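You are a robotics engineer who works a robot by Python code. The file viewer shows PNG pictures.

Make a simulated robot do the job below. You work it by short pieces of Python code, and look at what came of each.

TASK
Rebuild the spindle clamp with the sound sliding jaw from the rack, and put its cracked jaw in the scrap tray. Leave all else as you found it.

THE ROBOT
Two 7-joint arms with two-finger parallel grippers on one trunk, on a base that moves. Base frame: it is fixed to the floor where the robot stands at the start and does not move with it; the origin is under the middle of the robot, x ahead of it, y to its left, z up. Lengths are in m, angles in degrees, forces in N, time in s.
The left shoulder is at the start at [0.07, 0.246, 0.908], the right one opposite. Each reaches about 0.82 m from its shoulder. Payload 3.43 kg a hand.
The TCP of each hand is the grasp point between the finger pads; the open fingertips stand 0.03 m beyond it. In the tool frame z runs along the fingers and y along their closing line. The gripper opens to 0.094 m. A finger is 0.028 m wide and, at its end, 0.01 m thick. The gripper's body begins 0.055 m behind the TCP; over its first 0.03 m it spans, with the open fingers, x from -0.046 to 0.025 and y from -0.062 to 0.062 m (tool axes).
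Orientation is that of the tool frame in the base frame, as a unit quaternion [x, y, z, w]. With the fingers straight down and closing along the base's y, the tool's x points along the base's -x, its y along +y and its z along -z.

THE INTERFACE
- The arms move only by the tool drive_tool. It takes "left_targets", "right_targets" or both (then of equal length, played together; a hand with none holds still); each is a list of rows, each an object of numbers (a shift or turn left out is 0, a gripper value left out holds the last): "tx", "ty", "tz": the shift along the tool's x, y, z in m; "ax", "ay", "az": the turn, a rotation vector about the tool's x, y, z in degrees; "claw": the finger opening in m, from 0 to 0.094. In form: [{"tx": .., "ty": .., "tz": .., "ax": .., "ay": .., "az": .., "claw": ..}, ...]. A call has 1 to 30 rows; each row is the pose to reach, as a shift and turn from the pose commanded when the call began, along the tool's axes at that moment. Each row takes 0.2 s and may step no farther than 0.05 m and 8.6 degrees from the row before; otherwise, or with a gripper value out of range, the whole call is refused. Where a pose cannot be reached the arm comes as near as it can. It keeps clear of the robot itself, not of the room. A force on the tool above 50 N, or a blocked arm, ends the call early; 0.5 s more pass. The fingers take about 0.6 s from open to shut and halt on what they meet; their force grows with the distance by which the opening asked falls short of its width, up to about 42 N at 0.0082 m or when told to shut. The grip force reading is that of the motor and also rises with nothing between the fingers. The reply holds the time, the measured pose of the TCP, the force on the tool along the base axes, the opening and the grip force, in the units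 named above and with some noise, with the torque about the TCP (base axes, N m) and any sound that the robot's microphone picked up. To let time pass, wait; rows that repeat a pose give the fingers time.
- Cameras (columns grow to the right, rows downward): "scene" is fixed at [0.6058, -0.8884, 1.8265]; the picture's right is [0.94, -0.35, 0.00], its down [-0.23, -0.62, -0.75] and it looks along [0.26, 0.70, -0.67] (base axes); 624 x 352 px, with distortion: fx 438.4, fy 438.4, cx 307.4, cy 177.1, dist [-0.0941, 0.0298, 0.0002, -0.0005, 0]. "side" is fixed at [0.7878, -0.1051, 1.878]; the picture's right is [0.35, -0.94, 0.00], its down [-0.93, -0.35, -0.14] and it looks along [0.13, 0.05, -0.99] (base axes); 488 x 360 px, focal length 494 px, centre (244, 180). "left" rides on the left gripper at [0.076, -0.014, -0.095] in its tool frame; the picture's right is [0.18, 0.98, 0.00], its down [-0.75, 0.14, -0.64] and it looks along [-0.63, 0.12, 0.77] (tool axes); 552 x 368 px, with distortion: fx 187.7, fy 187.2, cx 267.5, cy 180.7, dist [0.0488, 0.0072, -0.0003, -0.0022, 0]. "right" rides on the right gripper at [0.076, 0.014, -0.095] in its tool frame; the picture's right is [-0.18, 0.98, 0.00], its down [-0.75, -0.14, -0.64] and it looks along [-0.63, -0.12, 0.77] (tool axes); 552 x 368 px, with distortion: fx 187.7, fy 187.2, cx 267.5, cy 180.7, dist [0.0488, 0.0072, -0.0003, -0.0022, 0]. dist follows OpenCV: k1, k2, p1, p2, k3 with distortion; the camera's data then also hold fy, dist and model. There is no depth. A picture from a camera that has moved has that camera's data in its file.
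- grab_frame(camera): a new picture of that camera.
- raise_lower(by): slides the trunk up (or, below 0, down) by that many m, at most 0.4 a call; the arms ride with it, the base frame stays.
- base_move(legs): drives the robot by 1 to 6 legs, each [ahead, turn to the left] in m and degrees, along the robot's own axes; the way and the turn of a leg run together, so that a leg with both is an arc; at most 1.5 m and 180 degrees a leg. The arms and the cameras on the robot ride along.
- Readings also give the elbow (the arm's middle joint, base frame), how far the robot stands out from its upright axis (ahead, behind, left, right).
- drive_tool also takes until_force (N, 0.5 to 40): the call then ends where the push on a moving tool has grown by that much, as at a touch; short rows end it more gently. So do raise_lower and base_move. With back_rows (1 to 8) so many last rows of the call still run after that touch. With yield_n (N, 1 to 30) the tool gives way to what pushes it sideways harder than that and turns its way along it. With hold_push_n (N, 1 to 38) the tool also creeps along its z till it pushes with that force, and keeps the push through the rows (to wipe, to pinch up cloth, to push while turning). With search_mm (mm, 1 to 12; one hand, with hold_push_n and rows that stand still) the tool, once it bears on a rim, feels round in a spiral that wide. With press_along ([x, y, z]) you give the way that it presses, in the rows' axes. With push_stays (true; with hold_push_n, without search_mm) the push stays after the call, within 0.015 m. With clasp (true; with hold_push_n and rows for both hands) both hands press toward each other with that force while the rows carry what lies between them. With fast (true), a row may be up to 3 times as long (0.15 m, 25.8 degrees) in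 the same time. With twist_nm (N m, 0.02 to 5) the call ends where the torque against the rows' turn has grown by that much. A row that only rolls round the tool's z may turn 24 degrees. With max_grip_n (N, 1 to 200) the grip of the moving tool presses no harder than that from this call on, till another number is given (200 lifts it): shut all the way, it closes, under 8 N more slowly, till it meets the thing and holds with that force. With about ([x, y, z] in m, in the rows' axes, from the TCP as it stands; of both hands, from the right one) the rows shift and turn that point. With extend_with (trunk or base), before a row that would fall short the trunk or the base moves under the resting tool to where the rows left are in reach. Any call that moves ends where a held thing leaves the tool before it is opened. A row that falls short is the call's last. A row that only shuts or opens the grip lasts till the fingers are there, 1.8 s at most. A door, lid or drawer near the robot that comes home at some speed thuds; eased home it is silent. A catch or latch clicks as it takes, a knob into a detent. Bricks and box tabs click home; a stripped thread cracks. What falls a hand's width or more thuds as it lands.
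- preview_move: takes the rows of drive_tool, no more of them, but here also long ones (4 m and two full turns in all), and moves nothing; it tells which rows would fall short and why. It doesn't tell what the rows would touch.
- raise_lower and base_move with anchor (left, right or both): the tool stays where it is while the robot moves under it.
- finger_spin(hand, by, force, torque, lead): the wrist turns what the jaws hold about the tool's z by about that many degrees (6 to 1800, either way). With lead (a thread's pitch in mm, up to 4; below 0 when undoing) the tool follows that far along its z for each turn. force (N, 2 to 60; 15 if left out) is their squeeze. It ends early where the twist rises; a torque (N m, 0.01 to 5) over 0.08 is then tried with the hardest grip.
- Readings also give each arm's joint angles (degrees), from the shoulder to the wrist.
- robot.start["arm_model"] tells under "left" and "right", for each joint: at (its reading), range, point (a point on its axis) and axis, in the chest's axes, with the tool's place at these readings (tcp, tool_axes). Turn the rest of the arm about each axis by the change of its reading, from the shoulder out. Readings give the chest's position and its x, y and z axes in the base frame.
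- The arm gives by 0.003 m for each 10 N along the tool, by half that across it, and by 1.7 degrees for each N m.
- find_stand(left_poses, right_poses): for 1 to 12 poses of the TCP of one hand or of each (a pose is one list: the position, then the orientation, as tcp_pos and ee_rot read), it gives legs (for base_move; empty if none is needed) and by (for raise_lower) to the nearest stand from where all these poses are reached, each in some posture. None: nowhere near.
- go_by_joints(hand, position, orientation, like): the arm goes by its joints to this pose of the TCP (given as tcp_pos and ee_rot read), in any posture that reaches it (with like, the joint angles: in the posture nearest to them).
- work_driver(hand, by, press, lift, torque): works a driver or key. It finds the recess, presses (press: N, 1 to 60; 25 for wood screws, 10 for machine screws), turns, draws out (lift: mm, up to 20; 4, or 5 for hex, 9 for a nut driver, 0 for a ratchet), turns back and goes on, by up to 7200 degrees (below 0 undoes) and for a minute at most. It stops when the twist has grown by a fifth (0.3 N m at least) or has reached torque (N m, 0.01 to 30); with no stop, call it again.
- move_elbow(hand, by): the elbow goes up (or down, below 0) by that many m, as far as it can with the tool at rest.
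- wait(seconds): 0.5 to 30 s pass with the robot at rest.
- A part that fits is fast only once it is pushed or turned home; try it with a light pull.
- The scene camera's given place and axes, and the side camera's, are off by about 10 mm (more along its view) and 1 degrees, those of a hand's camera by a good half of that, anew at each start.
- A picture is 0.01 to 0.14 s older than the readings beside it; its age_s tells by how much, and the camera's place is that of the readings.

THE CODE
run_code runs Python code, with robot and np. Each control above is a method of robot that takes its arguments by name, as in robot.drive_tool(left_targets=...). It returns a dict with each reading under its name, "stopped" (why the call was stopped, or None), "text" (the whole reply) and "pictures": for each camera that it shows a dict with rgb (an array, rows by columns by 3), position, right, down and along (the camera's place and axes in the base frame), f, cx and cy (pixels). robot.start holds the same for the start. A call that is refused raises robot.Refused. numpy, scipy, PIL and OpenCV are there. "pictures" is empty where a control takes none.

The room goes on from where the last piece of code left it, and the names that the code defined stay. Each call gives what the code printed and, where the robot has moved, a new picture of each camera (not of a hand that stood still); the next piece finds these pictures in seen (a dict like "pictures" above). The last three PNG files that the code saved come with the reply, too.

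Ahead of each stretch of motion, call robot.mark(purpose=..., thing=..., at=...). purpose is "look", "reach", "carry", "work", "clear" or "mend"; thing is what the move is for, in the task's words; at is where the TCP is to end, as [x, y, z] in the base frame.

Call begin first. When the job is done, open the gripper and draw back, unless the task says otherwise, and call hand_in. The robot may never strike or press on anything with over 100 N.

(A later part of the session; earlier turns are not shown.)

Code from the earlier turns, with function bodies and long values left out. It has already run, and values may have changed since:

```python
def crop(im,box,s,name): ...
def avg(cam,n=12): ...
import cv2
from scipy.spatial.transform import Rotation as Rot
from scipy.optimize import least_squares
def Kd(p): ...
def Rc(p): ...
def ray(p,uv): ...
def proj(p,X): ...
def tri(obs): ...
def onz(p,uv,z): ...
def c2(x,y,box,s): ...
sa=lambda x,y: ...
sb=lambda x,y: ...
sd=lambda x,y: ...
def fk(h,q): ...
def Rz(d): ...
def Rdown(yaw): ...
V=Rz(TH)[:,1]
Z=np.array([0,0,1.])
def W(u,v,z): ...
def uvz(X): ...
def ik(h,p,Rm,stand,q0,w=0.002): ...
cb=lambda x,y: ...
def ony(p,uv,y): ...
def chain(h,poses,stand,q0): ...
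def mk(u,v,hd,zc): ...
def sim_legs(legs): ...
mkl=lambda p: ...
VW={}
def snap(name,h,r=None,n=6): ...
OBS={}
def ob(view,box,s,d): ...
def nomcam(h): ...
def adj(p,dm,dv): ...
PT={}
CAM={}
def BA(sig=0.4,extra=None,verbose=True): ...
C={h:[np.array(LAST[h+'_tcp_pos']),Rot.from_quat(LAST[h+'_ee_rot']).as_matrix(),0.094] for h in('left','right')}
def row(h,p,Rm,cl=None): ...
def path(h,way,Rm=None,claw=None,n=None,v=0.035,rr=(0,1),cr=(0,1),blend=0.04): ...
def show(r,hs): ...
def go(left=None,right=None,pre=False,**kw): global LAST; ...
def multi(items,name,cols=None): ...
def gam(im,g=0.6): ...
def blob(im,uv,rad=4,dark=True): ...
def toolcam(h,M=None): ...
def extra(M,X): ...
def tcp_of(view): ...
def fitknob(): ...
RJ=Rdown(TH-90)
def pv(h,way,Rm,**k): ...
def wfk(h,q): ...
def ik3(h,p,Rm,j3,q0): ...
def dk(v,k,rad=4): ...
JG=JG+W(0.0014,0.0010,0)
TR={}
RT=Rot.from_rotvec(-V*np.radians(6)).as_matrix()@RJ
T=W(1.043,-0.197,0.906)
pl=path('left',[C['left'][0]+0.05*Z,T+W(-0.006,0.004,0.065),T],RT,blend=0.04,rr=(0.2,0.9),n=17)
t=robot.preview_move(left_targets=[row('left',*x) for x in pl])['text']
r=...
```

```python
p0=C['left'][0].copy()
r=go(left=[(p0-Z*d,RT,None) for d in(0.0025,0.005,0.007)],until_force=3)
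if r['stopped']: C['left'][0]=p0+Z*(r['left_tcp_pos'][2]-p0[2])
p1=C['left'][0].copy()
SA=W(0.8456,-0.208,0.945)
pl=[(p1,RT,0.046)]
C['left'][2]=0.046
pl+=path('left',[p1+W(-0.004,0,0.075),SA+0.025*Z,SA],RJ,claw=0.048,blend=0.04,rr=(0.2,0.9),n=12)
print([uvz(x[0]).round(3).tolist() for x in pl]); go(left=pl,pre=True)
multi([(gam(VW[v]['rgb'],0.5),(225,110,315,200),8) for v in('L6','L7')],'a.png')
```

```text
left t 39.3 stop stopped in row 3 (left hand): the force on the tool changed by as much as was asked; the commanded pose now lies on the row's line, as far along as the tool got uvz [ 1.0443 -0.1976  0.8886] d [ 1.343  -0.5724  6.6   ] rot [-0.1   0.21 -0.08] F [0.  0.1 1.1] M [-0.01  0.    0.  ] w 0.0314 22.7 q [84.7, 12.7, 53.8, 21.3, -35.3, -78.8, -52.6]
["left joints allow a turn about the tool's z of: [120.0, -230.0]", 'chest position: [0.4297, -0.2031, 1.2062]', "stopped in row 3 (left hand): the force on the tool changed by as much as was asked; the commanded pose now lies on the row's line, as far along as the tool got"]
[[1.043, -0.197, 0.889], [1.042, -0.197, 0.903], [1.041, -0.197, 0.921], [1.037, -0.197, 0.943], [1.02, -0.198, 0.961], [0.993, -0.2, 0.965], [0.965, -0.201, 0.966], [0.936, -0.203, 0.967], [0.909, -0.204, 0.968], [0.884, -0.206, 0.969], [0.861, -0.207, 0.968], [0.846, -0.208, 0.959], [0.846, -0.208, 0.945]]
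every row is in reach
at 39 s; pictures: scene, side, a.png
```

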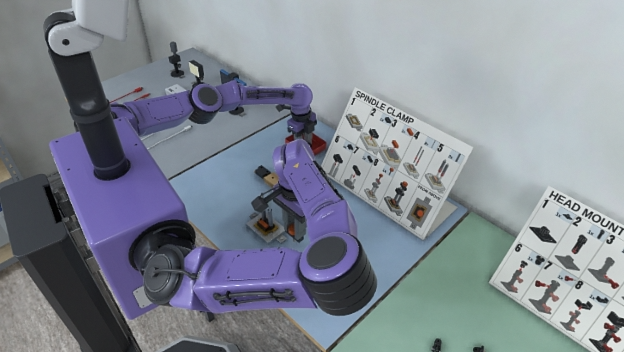

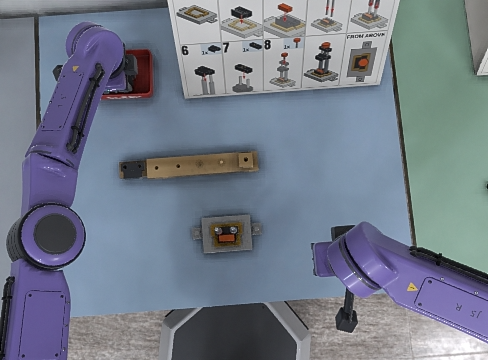

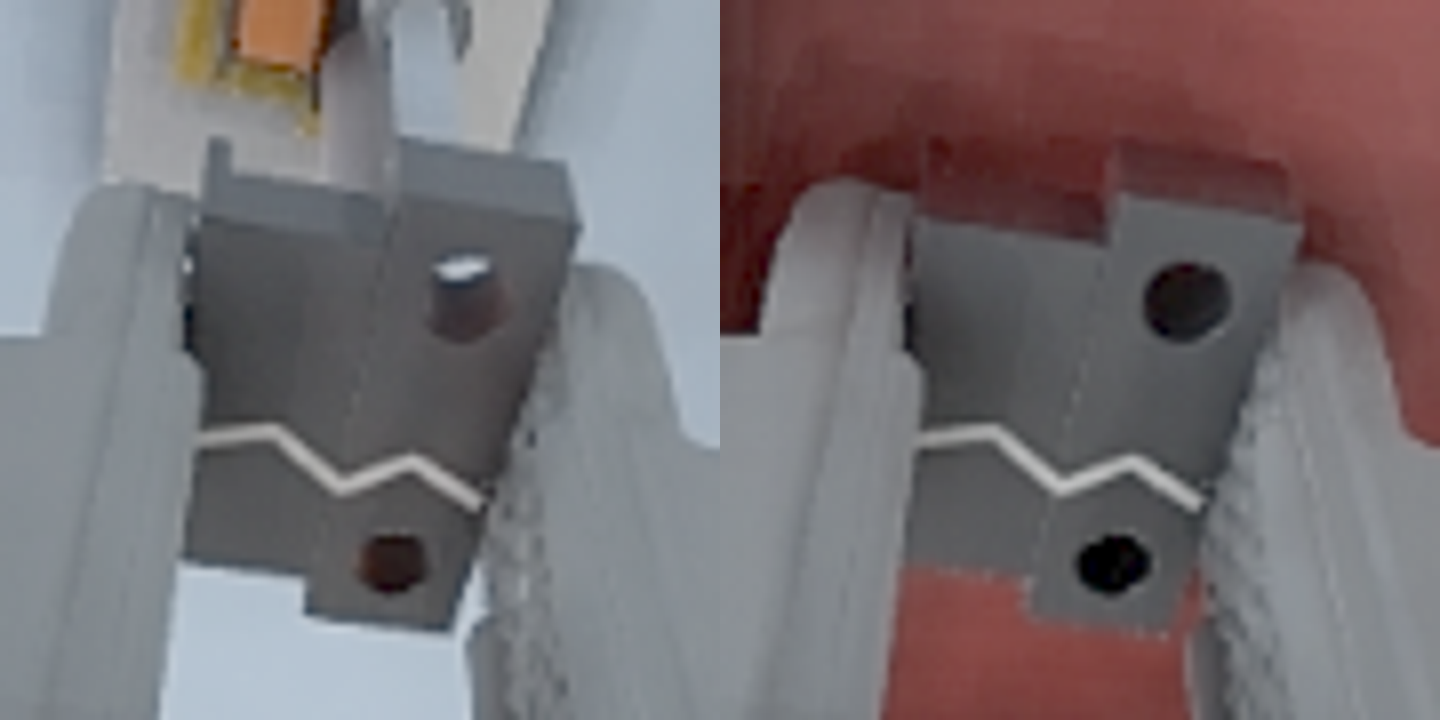

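```python
robot.mark(purpose='clear',thing='cracked jaw',at=p1.tolist())
r=go(left=pl[:1])
robot.mark(purpose='reach',thing='sound sliding jaw',at=SA.tolist())
r=go(left=pl[1:]); q=snap('L8','left'); print(uvz(q['position']-RJ@nomcam('left')[0]))
crop(gam(q['rgb']),(215,70,335,190),10,'a.png')
```

```text
left t 39.8 stop None uvz [ 1.0445 -0.1975  0.8885] d [ 1.4756 -0.5231 -0.1   ] rot [-0.1   0.21 -0.08] F [-0.   1.3 -0.2] M [ 0.01 -0.02 -0.01] w 0.0465 0.1 q [84.6, 12.6, 53.8, 21.2, -35.3, -78.9, -52.6]
["left joints allow a turn about the tool's z of: [120.0, -230.0]", 'chest position: [0.4298, -0.2029, 1.2062]']
left t 42.7 stop None uvz [ 0.8467 -0.2073  0.943 ] d [ 1.0671  0.7367 -2.    ] rot [-0.06  0.1   0.05] F [ 0.2 -0.6 -0.1] M [ 0.01 -0.    0.02] w 0.0476 0.0 q [120.7, 41.5, 38.6, 101.6, -52.0, -68.1, -17.4]
["left joints allow a turn about the tool's z of: [160.0, -260.0]", 'chest position: [0.4301, -0.2021, 1.2059]']
[ 0.8481 -0.2081  0.9431]
at 43 s; pictures: scene, left, side, a.png
```

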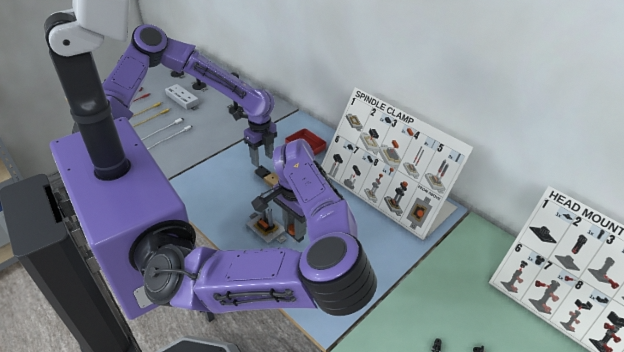

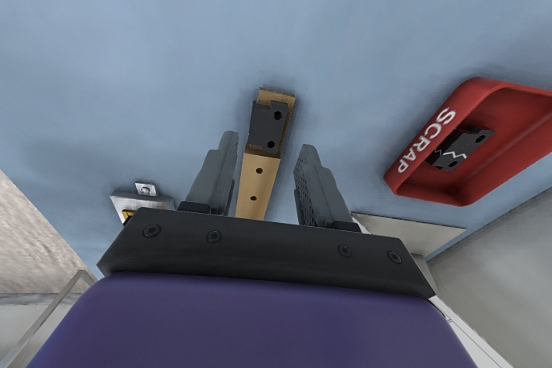

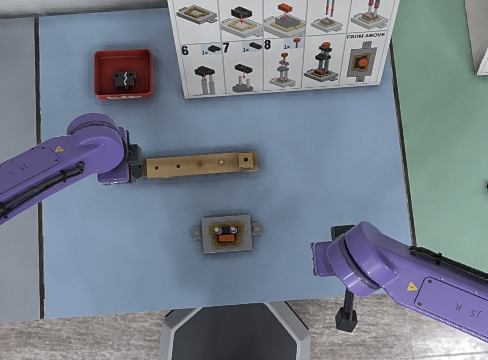

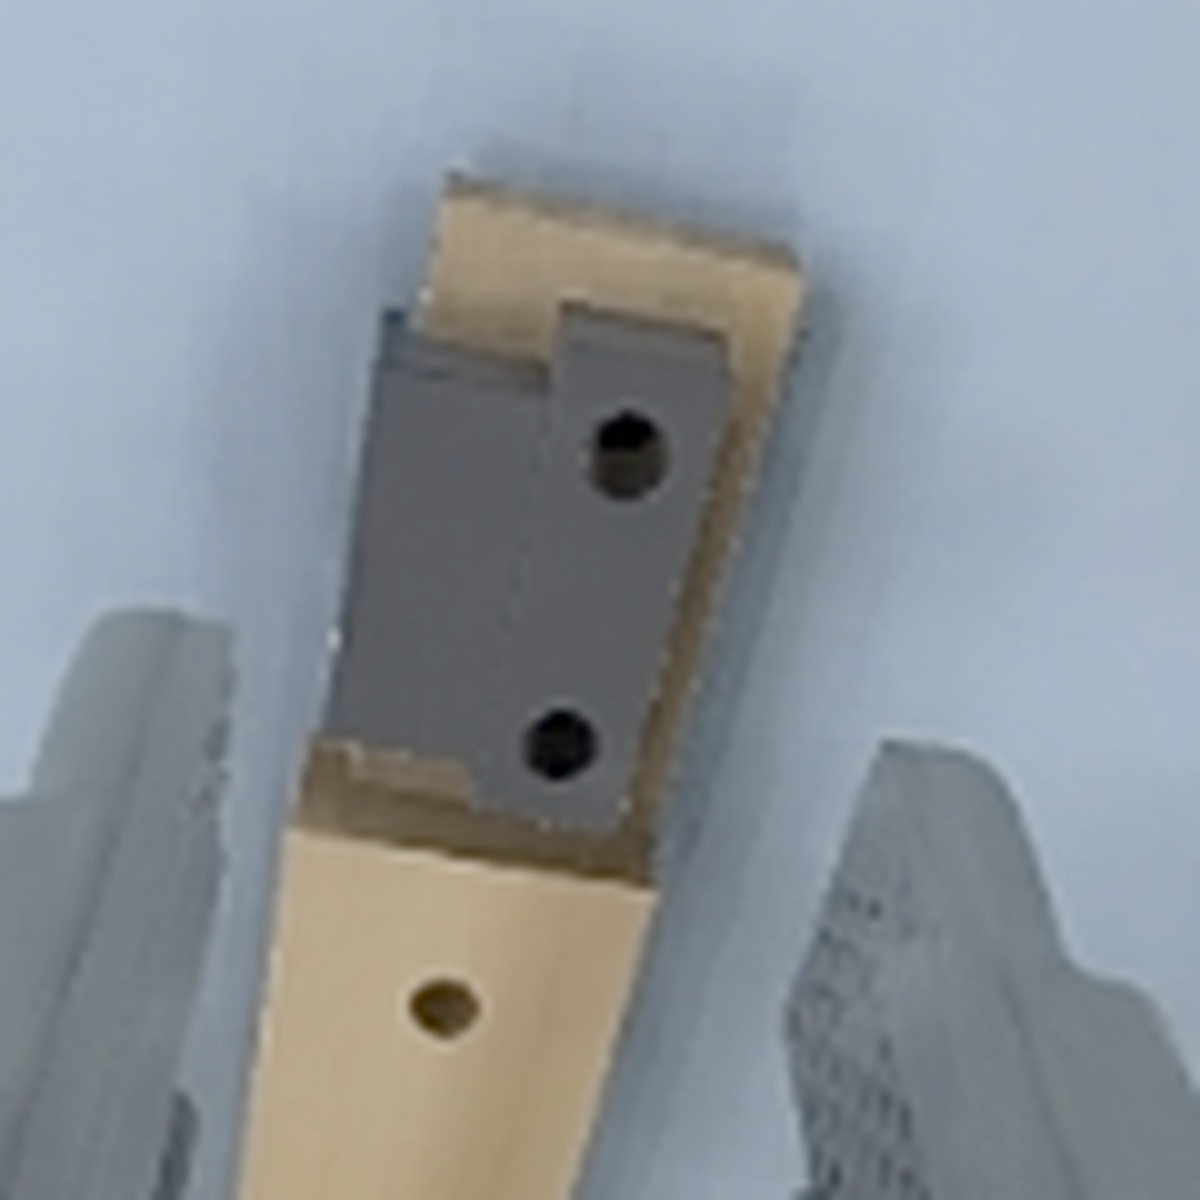

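```python
ob('L8',(215,70),10,{'jawh1':(627,456),'jawh2':(561,745),'hole1':(444,1009),'rackFL':(287,829),'rackBL':(657,890),'sFL':(375,366),'sBL':(735,371),'stepBL':(805,271),'stepFL':(446,198)})
OBS[('L8','hole2')]=tuple(blob(VW['L8']['rgb'],(253,198),5))
ob('L2',(275,85),14,{'stepBL':(1532-850,315),'stepFL':(1340-850,125)})
BA(extra=extra,verbose=False)
p8,Rt8=tcp_of('L8'); print('tcp',uvz(p8),uvz(Rt8[:,2]),uvz(Rt8[:,1]))
for k in('jawh1','jawh2','sFL','sBL','stepBL','stepFL','hole1','rodL','rodR'): print(k,uvz(PT[k]))
tc=toolcam('left')
HC=[c2(1186-720,301,(225,110),8),c2(1112-720,564,(225,110),8)]
def held(HH,h='left'):
    tc=toolcam(h)
    for z in(0.0195,0.0205,0.0215):
        a,b=[onz(tc,uv,z) for uv in HH]; print(z,(a*1000).round(2),(b*1000).round(2),round(np.linalg.norm(a-b)*1000,2))
held(HC)
for z in(0.8675,0.8685,0.8695):
    a,b=[onz(CAM['L8'],OBS[('L8',k)],z) for k in('jawh1','jawh2')]; print(z,uvz(a),uvz(b),np.linalg.norm(a-b),np.degrees(np.arctan2(*(uvz(a-b)[:2]))))
```

```text
tcp [ 0.8477 -0.2083  0.9424] [ 0.0001  0.002  -1.    ] [1.     0.0005 0.0001]
jawh1 [ 0.854  -0.1928  0.8687]
jawh2 [ 0.8539 -0.2227  0.8683]
sFL [ 0.8303 -0.1894  0.8678]
sBL [ 0.8617 -0.1839  0.8681]
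stepBL [ 0.8688 -0.1791  0.8517]
stepFL [ 0.8349 -0.1816  0.8429]
hole1 [ 0.8476 -0.2579  0.8683]
rodL [ 0.7072 -0.3774  0.9755]
rodR [ 0.7068 -0.4071  0.9759]
0.0195 [13.91  8.23 19.5 ] [-16.5   8.1  19.5] 30.42
0.0205 [13.37  8.43 20.5 ] [-17.31   8.3   20.5 ] 30.68
0.0215 [12.82  8.62 21.5 ] [-18.12   8.5   21.5 ] 30.94
0.8675 [ 0.8541 -0.1932  0.8675] [ 0.854  -0.2232  0.8675] 0.03002790957935582 0.1693926993287863
0.8685 [ 0.854  -0.1928  0.8685] [ 0.8539 -0.2226  0.8685] 0.029852244631358146 0.16939269932887238
0.8695 [ 0.8538 -0.1924  0.8695] [ 0.8537 -0.2221  0.8695] 0.02967657968336047 0.16939269932896278
at 43 s; pictures: none, as the robot has not moved
```

```python
SG=C['left'][0]+W(-0.0020,0.0003,-0.0526)
robot.mark(purpose='reach',thing='sound sliding jaw',at=SG.tolist())
pl=path('left',[SG],RJ,claw=0.046,n=4)+[(SG,RJ,0.0)]
r=go(left=pl,max_grip_n=28); q=snap('L9','left')
multi([(gam(VW[v]['rgb'],0.5),(225,110,315,200),8) for v in('L6','L9')],'a.png')
```

```text
left t 44.6 stop None uvz [ 0.8433 -0.2081  0.8909] d [-0.3037 -0.4396 -1.5   ] rot [-0.12  0.19  0.05] F [0.2 0.8 0.3] M [ 0.01 -0.04  0.01] w 0.0316 17.4 q [113.0, 39.9, 38.4, 98.9, -58.0, -61.8, -18.0]
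["left joints allow a turn about the tool's z of: [160.0, -270.0]", 'chest position: [0.4302, -0.2028, 1.2077]']
at 45 s; pictures: scene, left, side, a.png
```

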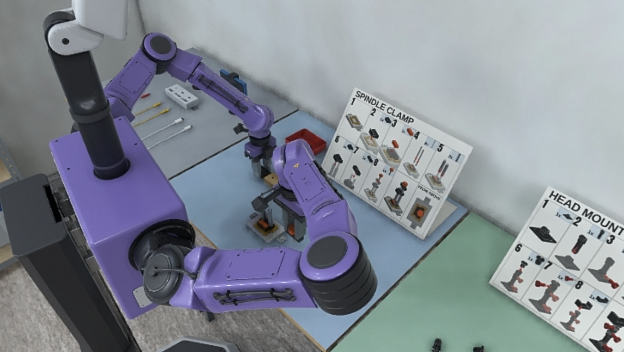

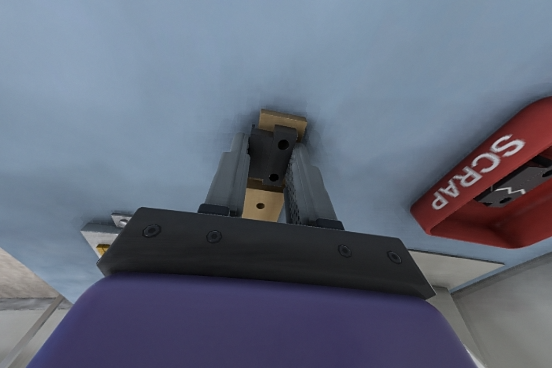

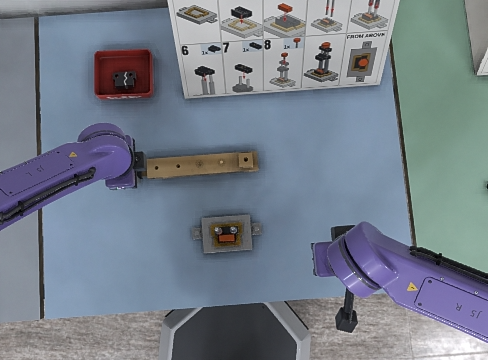

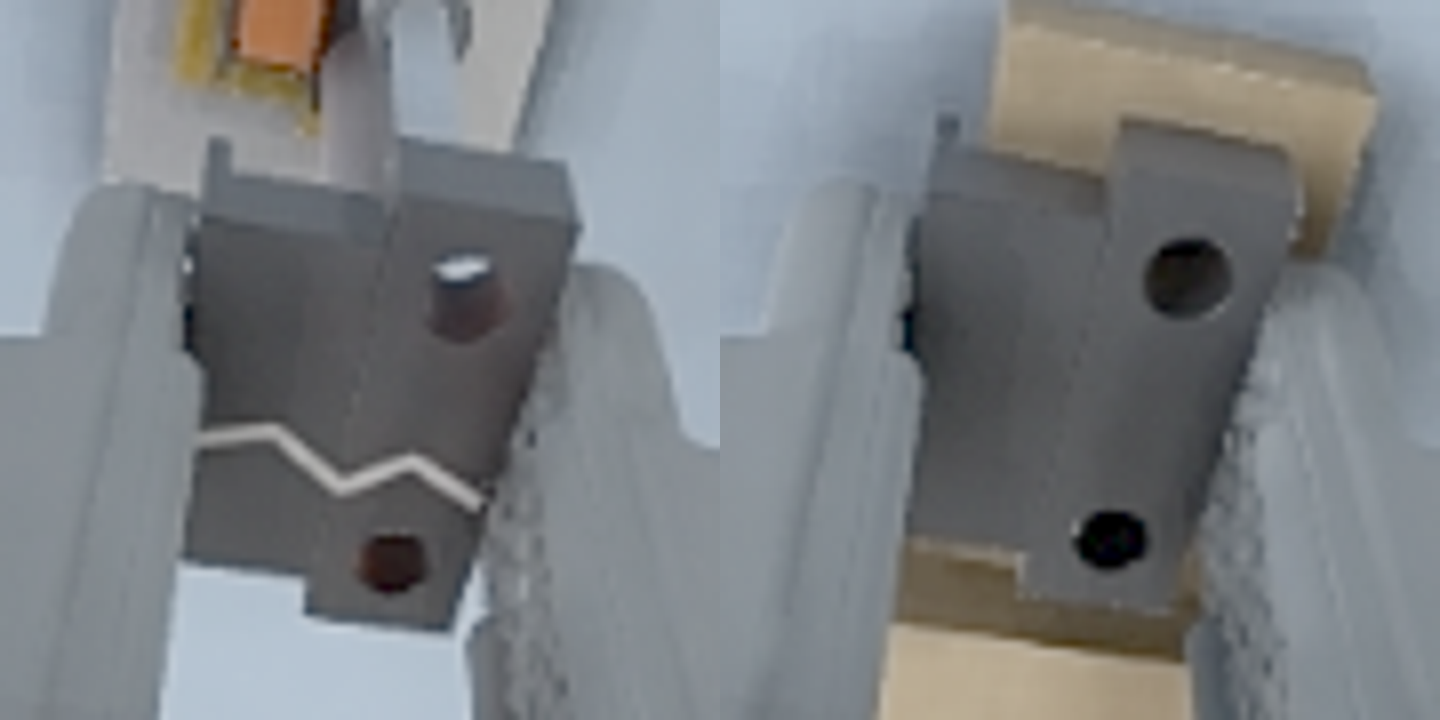

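```python
HS=[c2(1187-720,278,(225,110),8),c2(1111-720,540,(225,110),8)]
held(HS)
JI=JG+W(0,-0.0008,0.0535)
pl=path('left',[SG+W(0,0,0.10),JI+W(0.02,0.03,0.045),JI+0.025*Z,JI],RJ,blend=0.06,n=14)
t=robot.preview_move(left_targets=[row('left',*x) for x in pl])['text']; print(t,[uvz(x[0]).round(3).tolist() for x in pl])
if t.startswith('every'):
    robot.mark(purpose='carry',thing='sound sliding jaw',at=JI.tolist())
    r=go(left=pl); snap('L10','left'); snap('R11','right')
    multi([(gam(VW[v]['rgb']),(215,30,335,200),6) for v in('L6','L10')],'a.png')
    multi([(gam(VW[v]['rgb']),(390,105,500,185),9) for v in('R10','R11')],'b.png',1)
```

```text
0.0195 [16.11  7.77 19.5 ] [-13.5    7.36  19.5 ] 29.61
0.0205 [15.59  7.97 20.5 ] [-14.28   7.55  20.5 ] 29.87
0.0215 [15.06  8.16 21.5 ] [-15.07   7.74  21.5 ] 30.13
every row is in reach [[0.844, -0.208, 0.908], [0.844, -0.208, 0.928], [0.843, -0.208, 0.952], [0.838, -0.215, 0.977], [0.826, -0.23, 0.999], [0.809, -0.251, 1.013], [0.79, -0.275, 1.024], [0.771, -0.298, 1.035], [0.753, -0.321, 1.046], [0.736, -0.343, 1.055], [0.72, -0.364, 1.059], [0.707, -0.382, 1.052], [0.7, -0.392, 1.036], [0.7, -0.392, 1.021]]
left t 47.9 stop None uvz [ 0.6996 -0.3911  1.0195] d [-0.5198  0.8785 -1.2   ] rot [0.03 0.16 0.05] F [-0.3  0.1 -0.2] M [-0.01 -0.   -0.02] w 0.0314 24.2 q [132.7, 16.3, 51.1, 115.7, -38.9, -65.3, 11.8]
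["left joints allow a turn about the tool's z of: [240.0, -180.0]", 'chest position: [0.4294, -0.2031, 1.2046]']
at 48 s; pictures: scene, left, side, a.png, b.png
```

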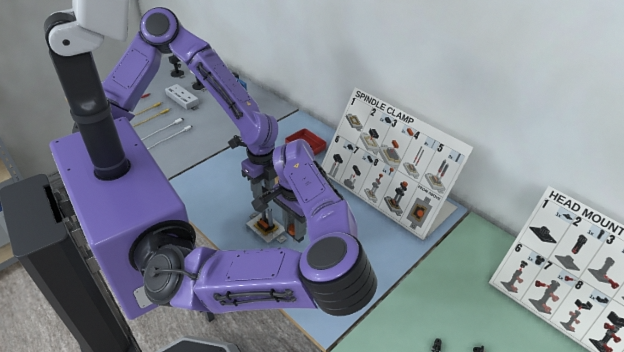

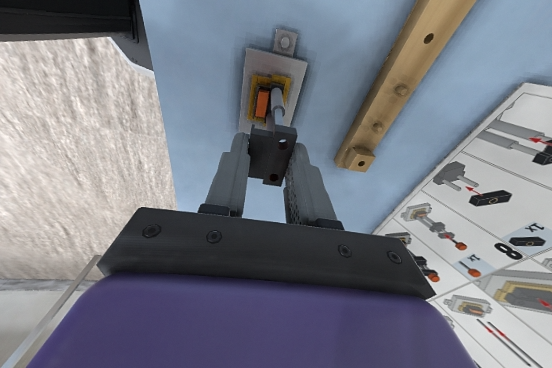

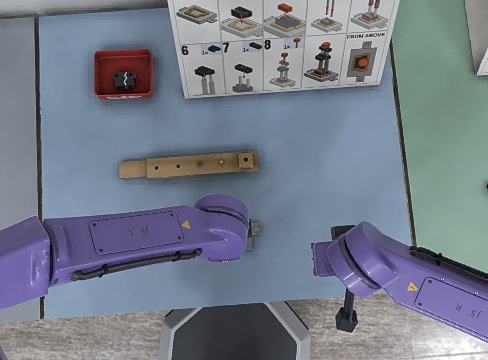

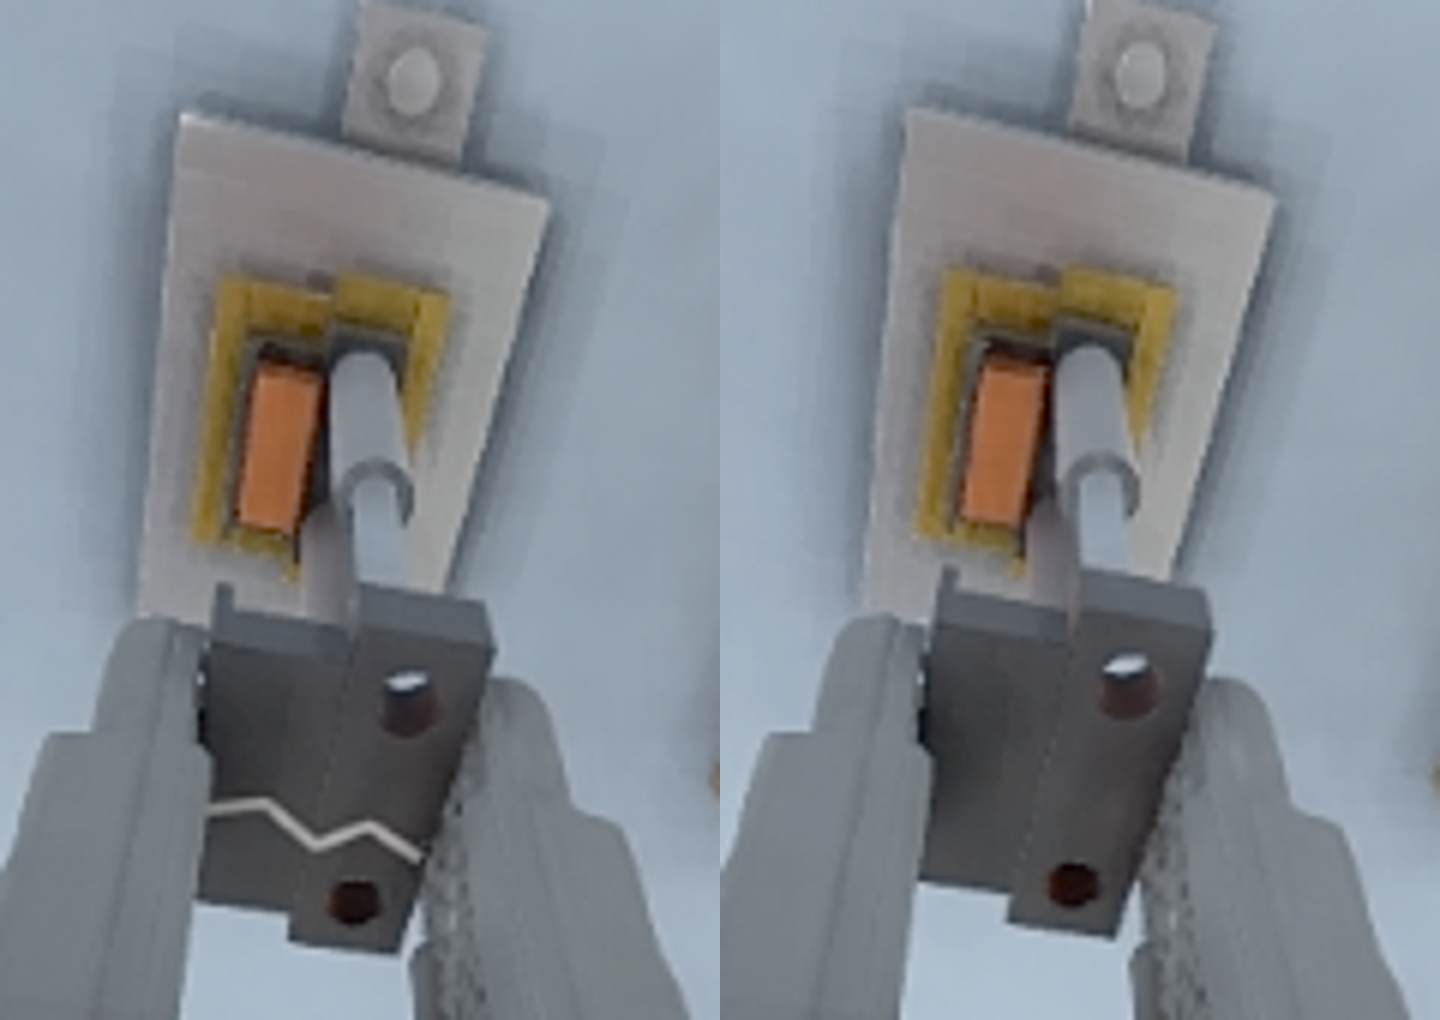

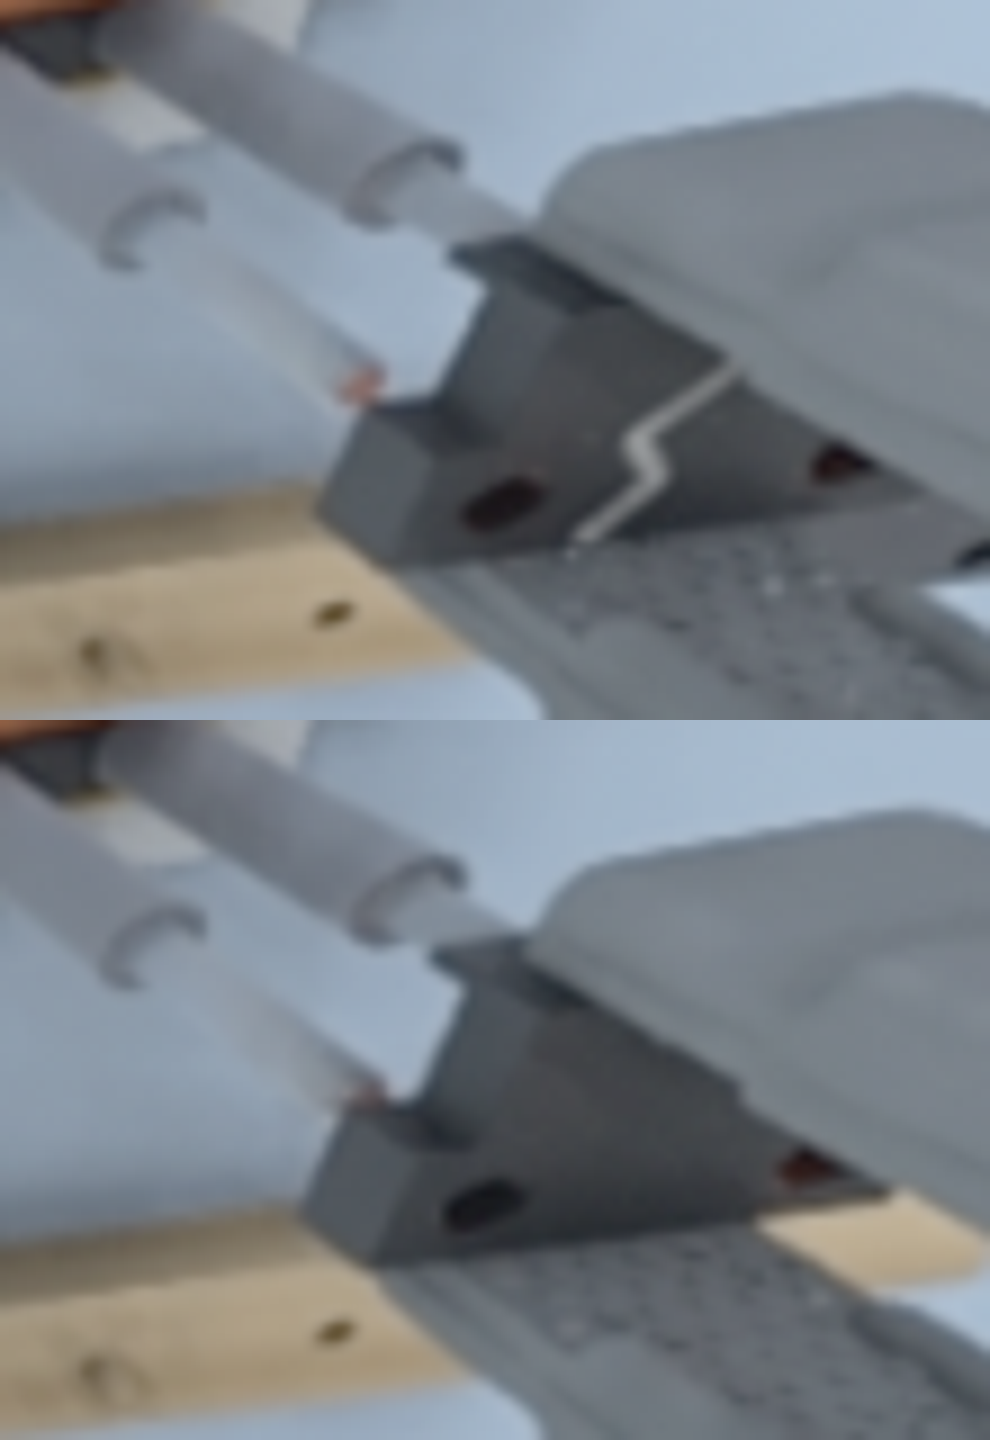

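```python
from scipy.ndimage import map_coordinates,gaussian_filter
def match(A,B,uv,rad=6,g0=(0,0),rs=3):
    a=gaussian_filter(gam(A).astype(float),(0.7,0.7,0)); b=gaussian_filter(gam(B).astype(float),(0.7,0.7,0))
    ys,xs=np.mgrid[-rad:rad+1,-rad:rad+1]; m=np.hypot(xs,ys)<=rad; xs=xs[m]+uv[0]; ys=ys[m]+uv[1]
    def smp(im,d):
        v=np.concatenate([map_coordinates(im[...,c],[ys+d[1],xs+d[0]],order=1) for c in range(3)]); v=v-v.mean(); return v/np.linalg.norm(v)
    t=smp(a,(0,0)); best=min(((np.sum((smp(b,(g0[0]+i,g0[1]+j))-t)**2),(g0[0]+i,g0[1]+j)) for i in range(-rs,rs+1) for j in range(-rs,rs+1)))
    s=least_squares(lambda d:smp(b,d)-t,np.array(best[1],float)+0.01,diff_step=None,x_scale=1.0)
    return s.x,1-s.cost
def relpose(cA,A,B,X,rad=6,prior=(0.002,0.003),g0=(0,0)):
    uv=proj(cA,X); o=[match(A,B,u,rad,g0) for u in uv]; d=np.array([x[0] for x in o]); qv=np.array([x[1] for x in o]); ok=qv>0.9
    f=lambda x:np.r_[((proj(adj(cA,x,np.zeros(6)),X)-uv-d)[ok]).ravel()/0.12,x[:3]/prior[0],x[3:]/prior[1]]
    s=least_squares(f,np.zeros(6),x_scale=0.001,loss='soft_l1'); print('n',ok.sum(),'rms',np.sqrt(np.mean((s.fun[:-6]*0.12)**2)).round(2),'dpos',uvz(Rc(cA).T@s.x[:3])*1000,'drot',uvz(-Rc(cA).T@np.degrees(s.x[3:])))
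    return adj(cA,s.x,np.zeros(6))
def cam_at(h,p,Rt):
    t=toolcam(h); q=dict(t); q['position']=p+Rt@t['position']; q['right'],q['down'],q['along']=Rc(t)@Rt.T; return q
p4,Rt4=tcp_of('L4')
cL6=cam_at('left',p4+W(0.0014,0.001,0.052),Rt4)
XL=np.array([PT[k] for k in('plateFL','plateBL','screwL','padFL','blockhole','hole2','peg2','boardFL')]+[W(.7068,-.3775,.932),W(.679,-.366,.86),W(.721,-.362,.86),W(.686,-.407,.877)])
cL10=relpose(cL6,VW['L6']['rgb'],VW['L10']['rgb'],XL)
XR=np.array([PT[k] for k in('plateFL','plateFR','plateBR','screwL','screwR','padFL','padFR','blockhole','hole2','peg2')]+[W(.7068,-.3775,.932),W(.7068,-.407,.932),W(1.005,-.256,.874)])
cR10=relpose(CAM['R8'],VW['R8']['rgb'],VW['R10']['rgb'],XR); cR11=relpose(cR10,VW['R10']['rgb'],VW['R11']['rgb'],XR)
hl=[np.array(HC[0]),np.array(HC[1]),np.array(c2(400,953,(215,30),6)),np.array(c2(290,940,(215,30),6))]
dl=[match(VW['L6']['rgb'],VW['L10']['rgb'],u,6,(0,-3)) for u in hl]; print(dl)
hr=[np.array(c2(503,503,(390,105),9)),np.array(c2(317,515,(390,105),9)),np.array(c2(447,258,(390,105),9))]
dr=[match(VW['R10']['rgb'],VW['R11']['rgb'],u,6,(-2,-2)) for u in hr]; print(dr)
A_,e=tri([(cL6,hl[1]),(cR10,hr[0])]); print('ref holeR',uvz(A_),e)
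B_,e=tri([(cL10,hl[1]+dl[1][0]),(cR11,hr[0]+dr[0][0])]); print('now holeR',uvz(B_),e, uvz(B_-A_)*1000)
for i in(0,1): print(i,uvz(onz(cL6,hl[i],A_[2])),uvz(onz(cL10,hl[i]+dl[i][0],B_[2])))
```

```text
n 12 rms 0.18 dpos [-0.3205 -1.2959  0.7948] drot [0.0392 0.1935 0.2029]
n 11 rms 0.24 dpos [ 0.5878 -0.5523 -0.3754] drot [0.1413 0.0446 0.1274]
n 13 rms 0.63 dpos [-0.1505 -0.5694 -0.5142] drot [ 0.0844 -0.1009  0.0141]
[(array([-0.1873, -2.6271]), np.float64(0.9920792158500195)), (array([-0.2573, -3.    ]), np.float64(0.9897542851985746)), (array([-0.0185, -2.6712]), np.float64(0.9654975608796601)), (array([-0.0533, -3.1024]), np.float64(0.9982568595769745))]
[(array([-2.1965, -2.1148]), np.float64(0.9786110507130356)), (array([-1.0645, -0.8154]), np.float64(0.9676363646472976)), (array([-1.9052, -1.6627]), np.float64(0.9668841633641613))]
ref holeR [ 0.7072 -0.4076  0.999 ] [0.0007, 0.0007]
now holeR [ 0.7066 -0.4083  0.9964] [0.0007, 0.0007] [-0.649  -0.7255 -2.6523]
0 [ 0.7068 -0.3773  0.999 ] [ 0.7063 -0.3782  0.9964]
1 [ 0.7066 -0.4071  0.999 ] [ 0.706  -0.4079  0.9964]
at 48 s; pictures: none, as the robot has not moved
```

```python
p0=C['left'][0]+W(0.00055,0.00075,0)
ds=[0.002,0.004,0.006,0.008,0.010,0.0125,0.017,0.022,0.027,0.032,0.037,0.042,0.046,0.048,0.050,0.0515,0.053]
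robot.mark(purpose='carry',thing='sound sliding jaw',at=(p0-0.0495*Z).tolist())
r=go(left=[(p0-Z*d,RJ,None) for d in ds],until_force=4)
if r['stopped']: C['left'][0]=p0+Z*(r['left_tcp_pos'][2]+0.001-p0[2])
print('went',p0[2]-r['left_tcp_pos'][2])
snap('L11','left'); snap('R12','right')
multi([(gam(VW[v]['rgb']),(215,50,335,220),6) for v in('L5','L11')],'a.png')
multi([(gam(VW[v]['rgb']),(370,85,480,165),9) for v in('R9','R12')],'b.png',1)
```

```text
left t 49.7 stop stopped in row 7 (left hand): the force on the tool changed by as much as was asked; the commanded pose now lies on the row's line, as far along as the tool got uvz [ 0.7009 -0.3921  1.0108] d [ 0.2601 -0.8104 43.1   ] rot [-0.06  0.1  -0.01] F [ 0.1 -0.4  1.9] M [ 0.02 -0.01  0.03] w 0.0314 24.4 q [131.3, 16.2, 51.0, 115.5, -40.6, -64.9, 12.3]
["left joints allow a turn about the tool's z of: [240.0, -170.0]", 'chest position: [0.4314, -0.2017, 1.2054]', "stopped in row 7 (left hand): the force on the tool changed by as much as was asked; the commanded pose now lies on the row's line, as far along as the tool got"]
went 0.00990000000000002
at 50 s; pictures: scene, left, side, a.png, b.png
```

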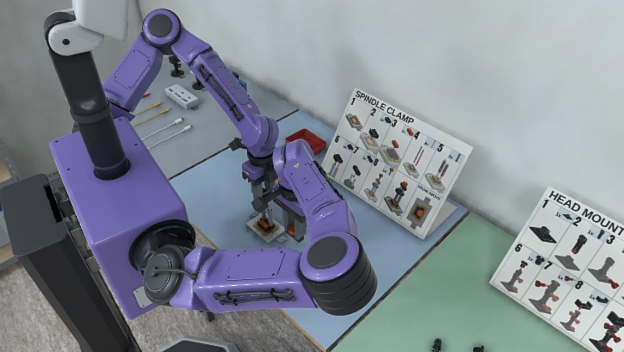

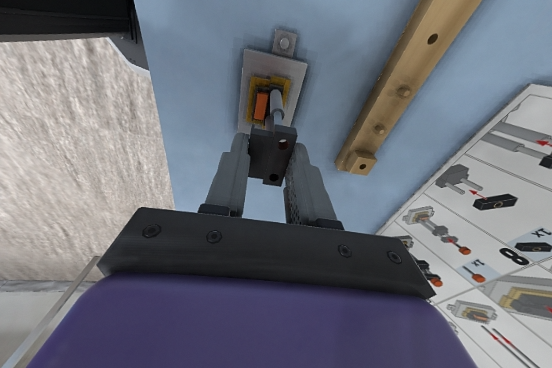

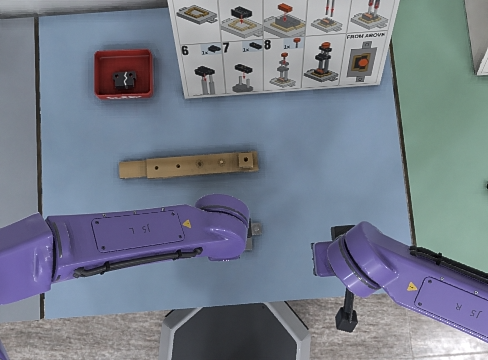

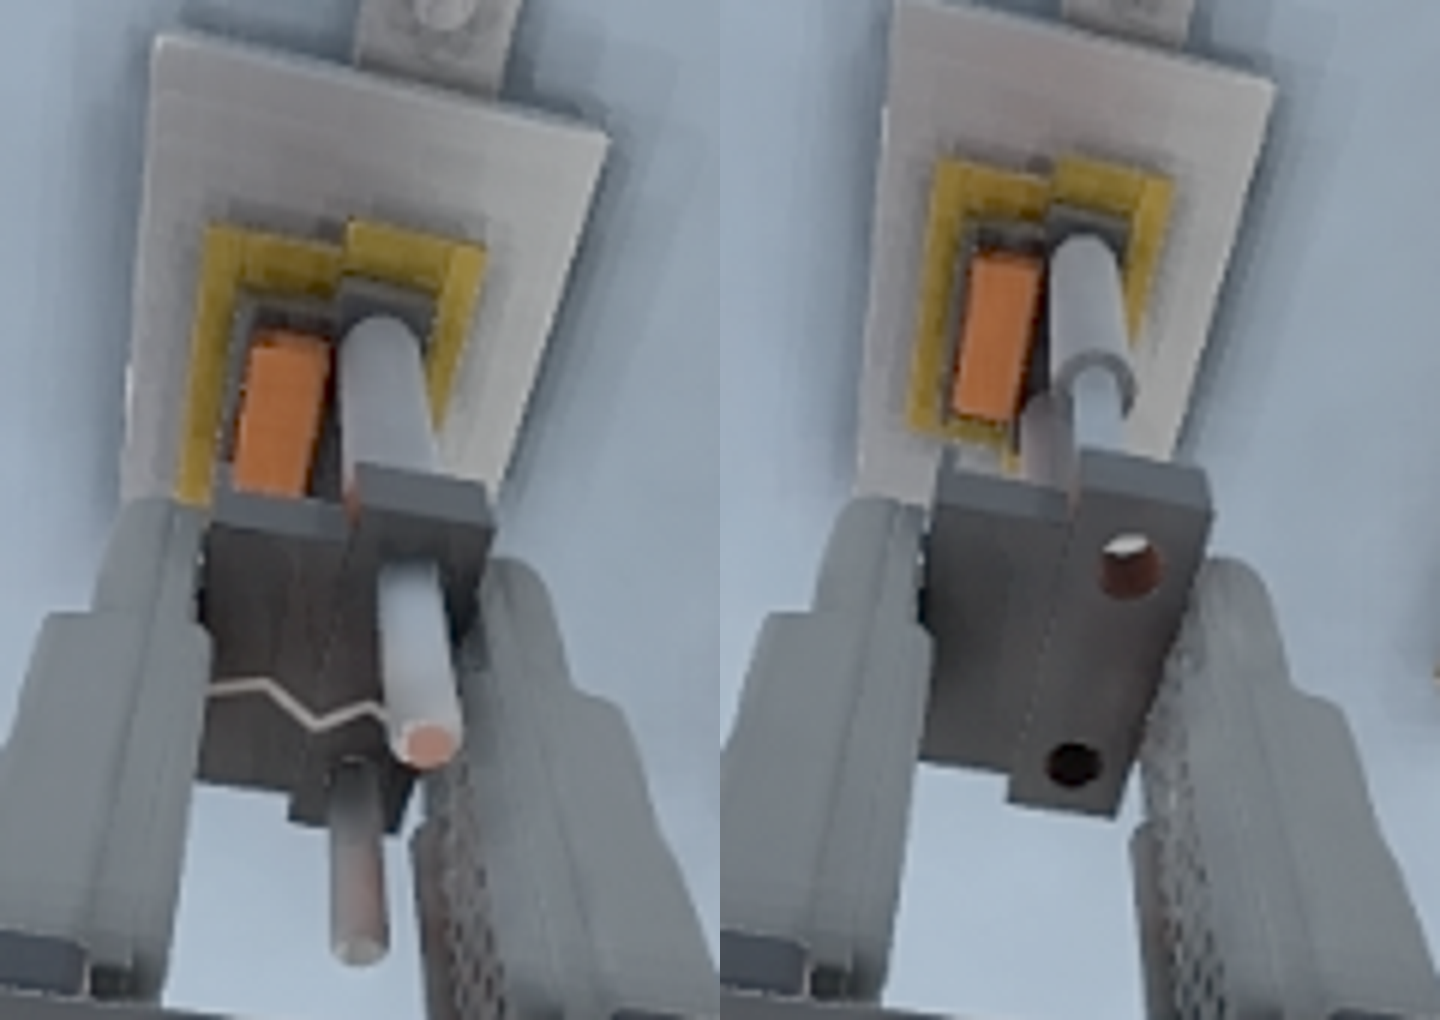

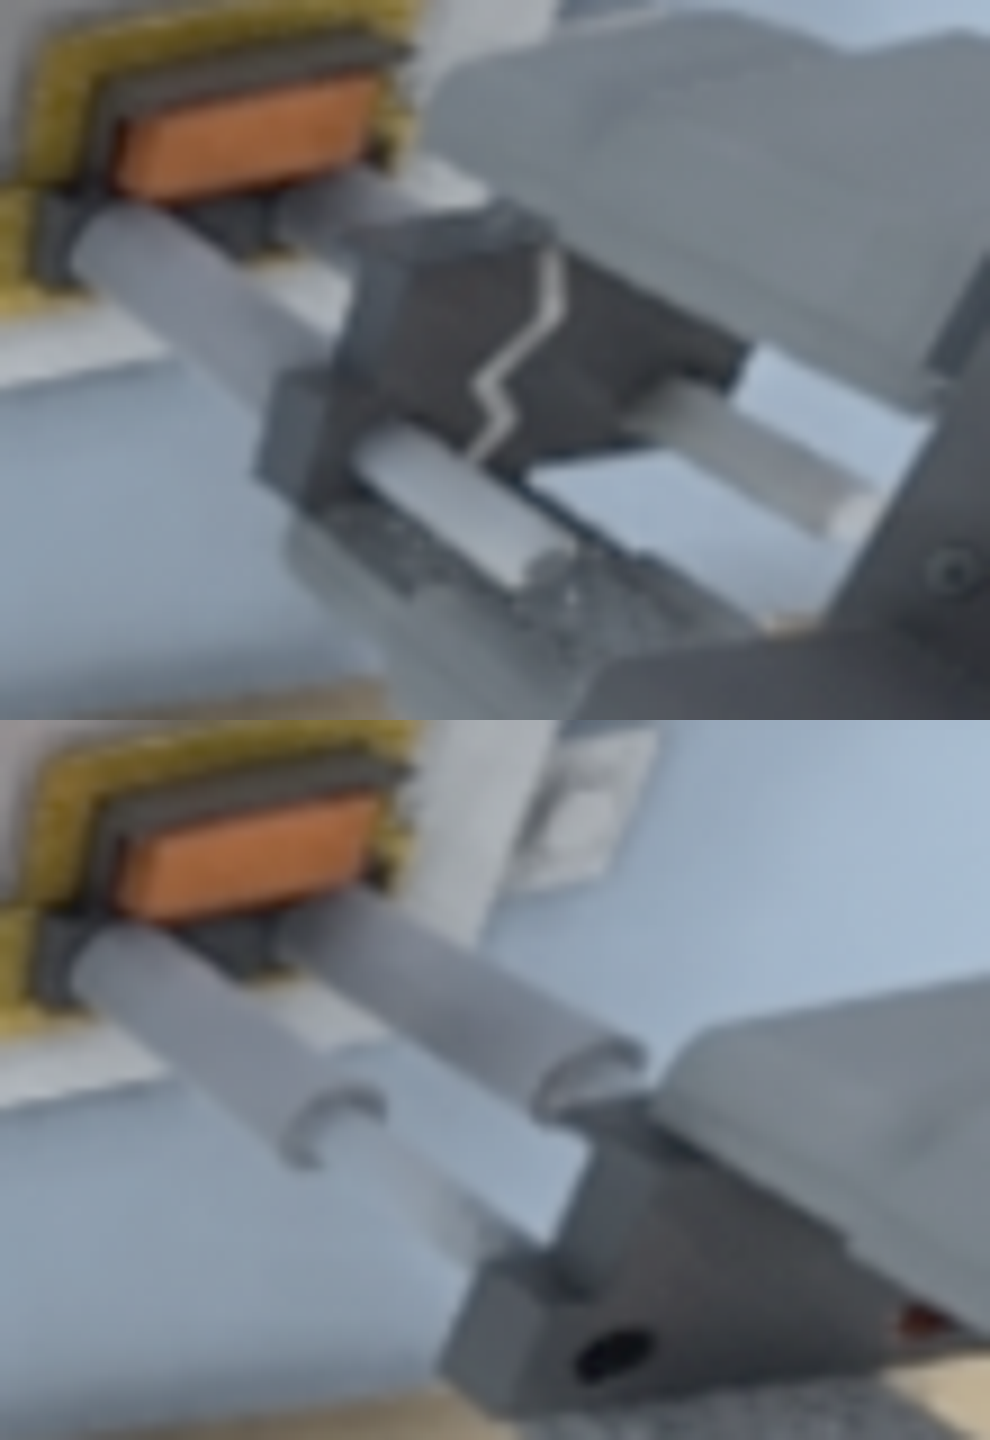

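```python
cL10b=dict(cL10); cL10b['position']=cL10['position']+W(0.00055,0.00075,-0.009)
def warp_to(cA,A,cB,z):
    ys,xs=np.mgrid[0:368,0:552]; K,d=Kd(cB)
    n=cv2.undistortPoints(np.c_[xs.ravel(),ys.ravel()].astype(float)[:,None],K,d)[:,0]
    v=np.c_[n,np.ones(len(n))]@Rc(cB); t=(z-cB['position'][2])/np.minimum(v[:,2],-1e-3); X=cB['position']+v*t[:,None]
    uv=np.clip(proj(cA,X),-10,600).reshape(368,552,2).astype(np.float32); return cv2.remap(A,uv[...,0],uv[...,1],cv2.INTER_CUBIC)
def relpose2(cA,A,cB,B,X,rad=6,prior=(0.002,0.003)):
    o=[];uv=proj(cB,X); cache={}
    for x,u in zip(X,uv):
        z=round(x[2]*200)/200
        if z not in cache: cache[z]=warp_to(cA,A,cB,z)
        xa=onz(cA,proj(cA,x)[0],z); ub=proj(cB,xa)[0]
        d,qv=match(cache[z],B,ub,rad); o.append((ub+d,qv))
    m=np.array([x[0] for x in o]); ok=np.array([x[1] for x in o])>0.93
    f=lambda x:np.r_[((proj(adj(cB,x,np.zeros(6)),X)-m)[ok]).ravel()/0.12,x[:3]/prior[0],x[3:]/prior[1]]
    s=least_squares(f,np.zeros(6),x_scale=0.001,loss='soft_l1'); print('n',ok.sum(),'med',np.median(np.abs(s.fun[:-6]*0.12)).round(2),'dpos',uvz(Rc(cB).T@s.x[:3])*1000,'drot',uvz(-Rc(cB).T@np.degrees(s.x[3:])))
    return adj(cB,s.x,np.zeros(6))
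def tcp_c(c,h):
    t=toolcam(h); Rt=Rc(c).T@Rc(t); return c['position']-Rt@t['position'],Rt
XL2=XL[[0,1,2,3,4,5,6,9,10]]
cL5=relpose2(CAM['L4'],VW['L4']['rgb'],cam_at('left',p4+W(0.0014,0.001,0),Rt4),VW['L5']['rgb'],np.r_[XL2,[PT['rodL'],PT['rodR']]])
cL6b=relpose2(CAM['L3'],VW['L3']['rgb'],cL6,VW['L6']['rgb'],XL2)
cL6c=relpose2(cL5,VW['L5']['rgb'],cL6,VW['L6']['rgb'],XL2)
cL11=relpose2(cL6c,VW['L6']['rgb'],cL10b,VW['L11']['rgb'],XL)
for nm,c in(('L5',cL5),('L6b',cL6b),('L6c',cL6c),('L11',cL11)):
    p,Rt=tcp_c(c,'left'); print(nm,uvz(p),uvz(Rt[:,2]),uvz(Rt[:,1]),uvz(p+Rt@np.array([0,0.008,0.033])))
print([match(VW['L6']['rgb'],VW['L5']['rgb'],np.array(c2(x,y,(215,30),6)),5) for x,y in((316,848),(290,940),(495,650))])
print([match(VW['L10']['rgb'],VW['L11']['rgb'],u+d[0],6) for u,d in zip(hl,dl)])
multi([(gam(VW[v]['rgb']),(262,95,302,190),12) for v in('L6','L10','L11')],'a.png')
```

```text
n 10 med 0.05 dpos [ 0.0166  0.3723 -0.6017] drot [ 0.0385 -0.2027 -0.035 ]
n 8 med 0.08 dpos [1.4228 0.3201 0.634 ] drot [ 0.0541 -0.0401  0.1044]
n 9 med 0.09 dpos [ 1.0855  1.1188 -0.2012] drot [-0.021  -0.1644 -0.053 ]
n 11 med 0.07 dpos [1.9296 0.6717 1.0246] drot [-0.0151 -0.1309 -0.1228]
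L5 [ 0.6992 -0.3917  0.9642] [ 0.0038  0.0056 -1.    ] [ 1.     -0.0036  0.0038] [ 0.7073 -0.3916  0.9312]
L6b [ 0.7005 -0.3917  1.0174] [ 0.001   0.0059 -1.    ] [ 1.     -0.0011  0.001 ] [ 0.7085 -0.3915  0.9844]
L6c [ 0.7001 -0.3911  1.0167] [ 0.0031  0.0046 -1.    ] [ 1.     -0.0039  0.0031] [ 0.7082 -0.391   0.9837]
L11 [ 0.701  -0.392   1.0096] [-0.0008  0.0054 -1.    ] [ 1.     -0.0016 -0.0008] [ 0.709  -0.3918  0.9766]
[(array([-0.0775,  0.0162]), np.float64(0.9917610038022171)), (array([0.1141, 0.0276]), np.float64(0.9988482208065469)), (array([-0.   ,  0.445]), np.float64(0.9869333852249365))]
[(array([ 0.1742, -0.1019]), np.float64(0.9824294458615522)), (array([-0.0851,  0.0236]), np.float64(0.9793161126232485)), (array([ 0.0371, -0.0079]), np.float64(0.9997774791931064)), (array([-0.0887, -0.0212]), np.float64(0.9997538594934497))]
at 50 s; pictures: a.png
```

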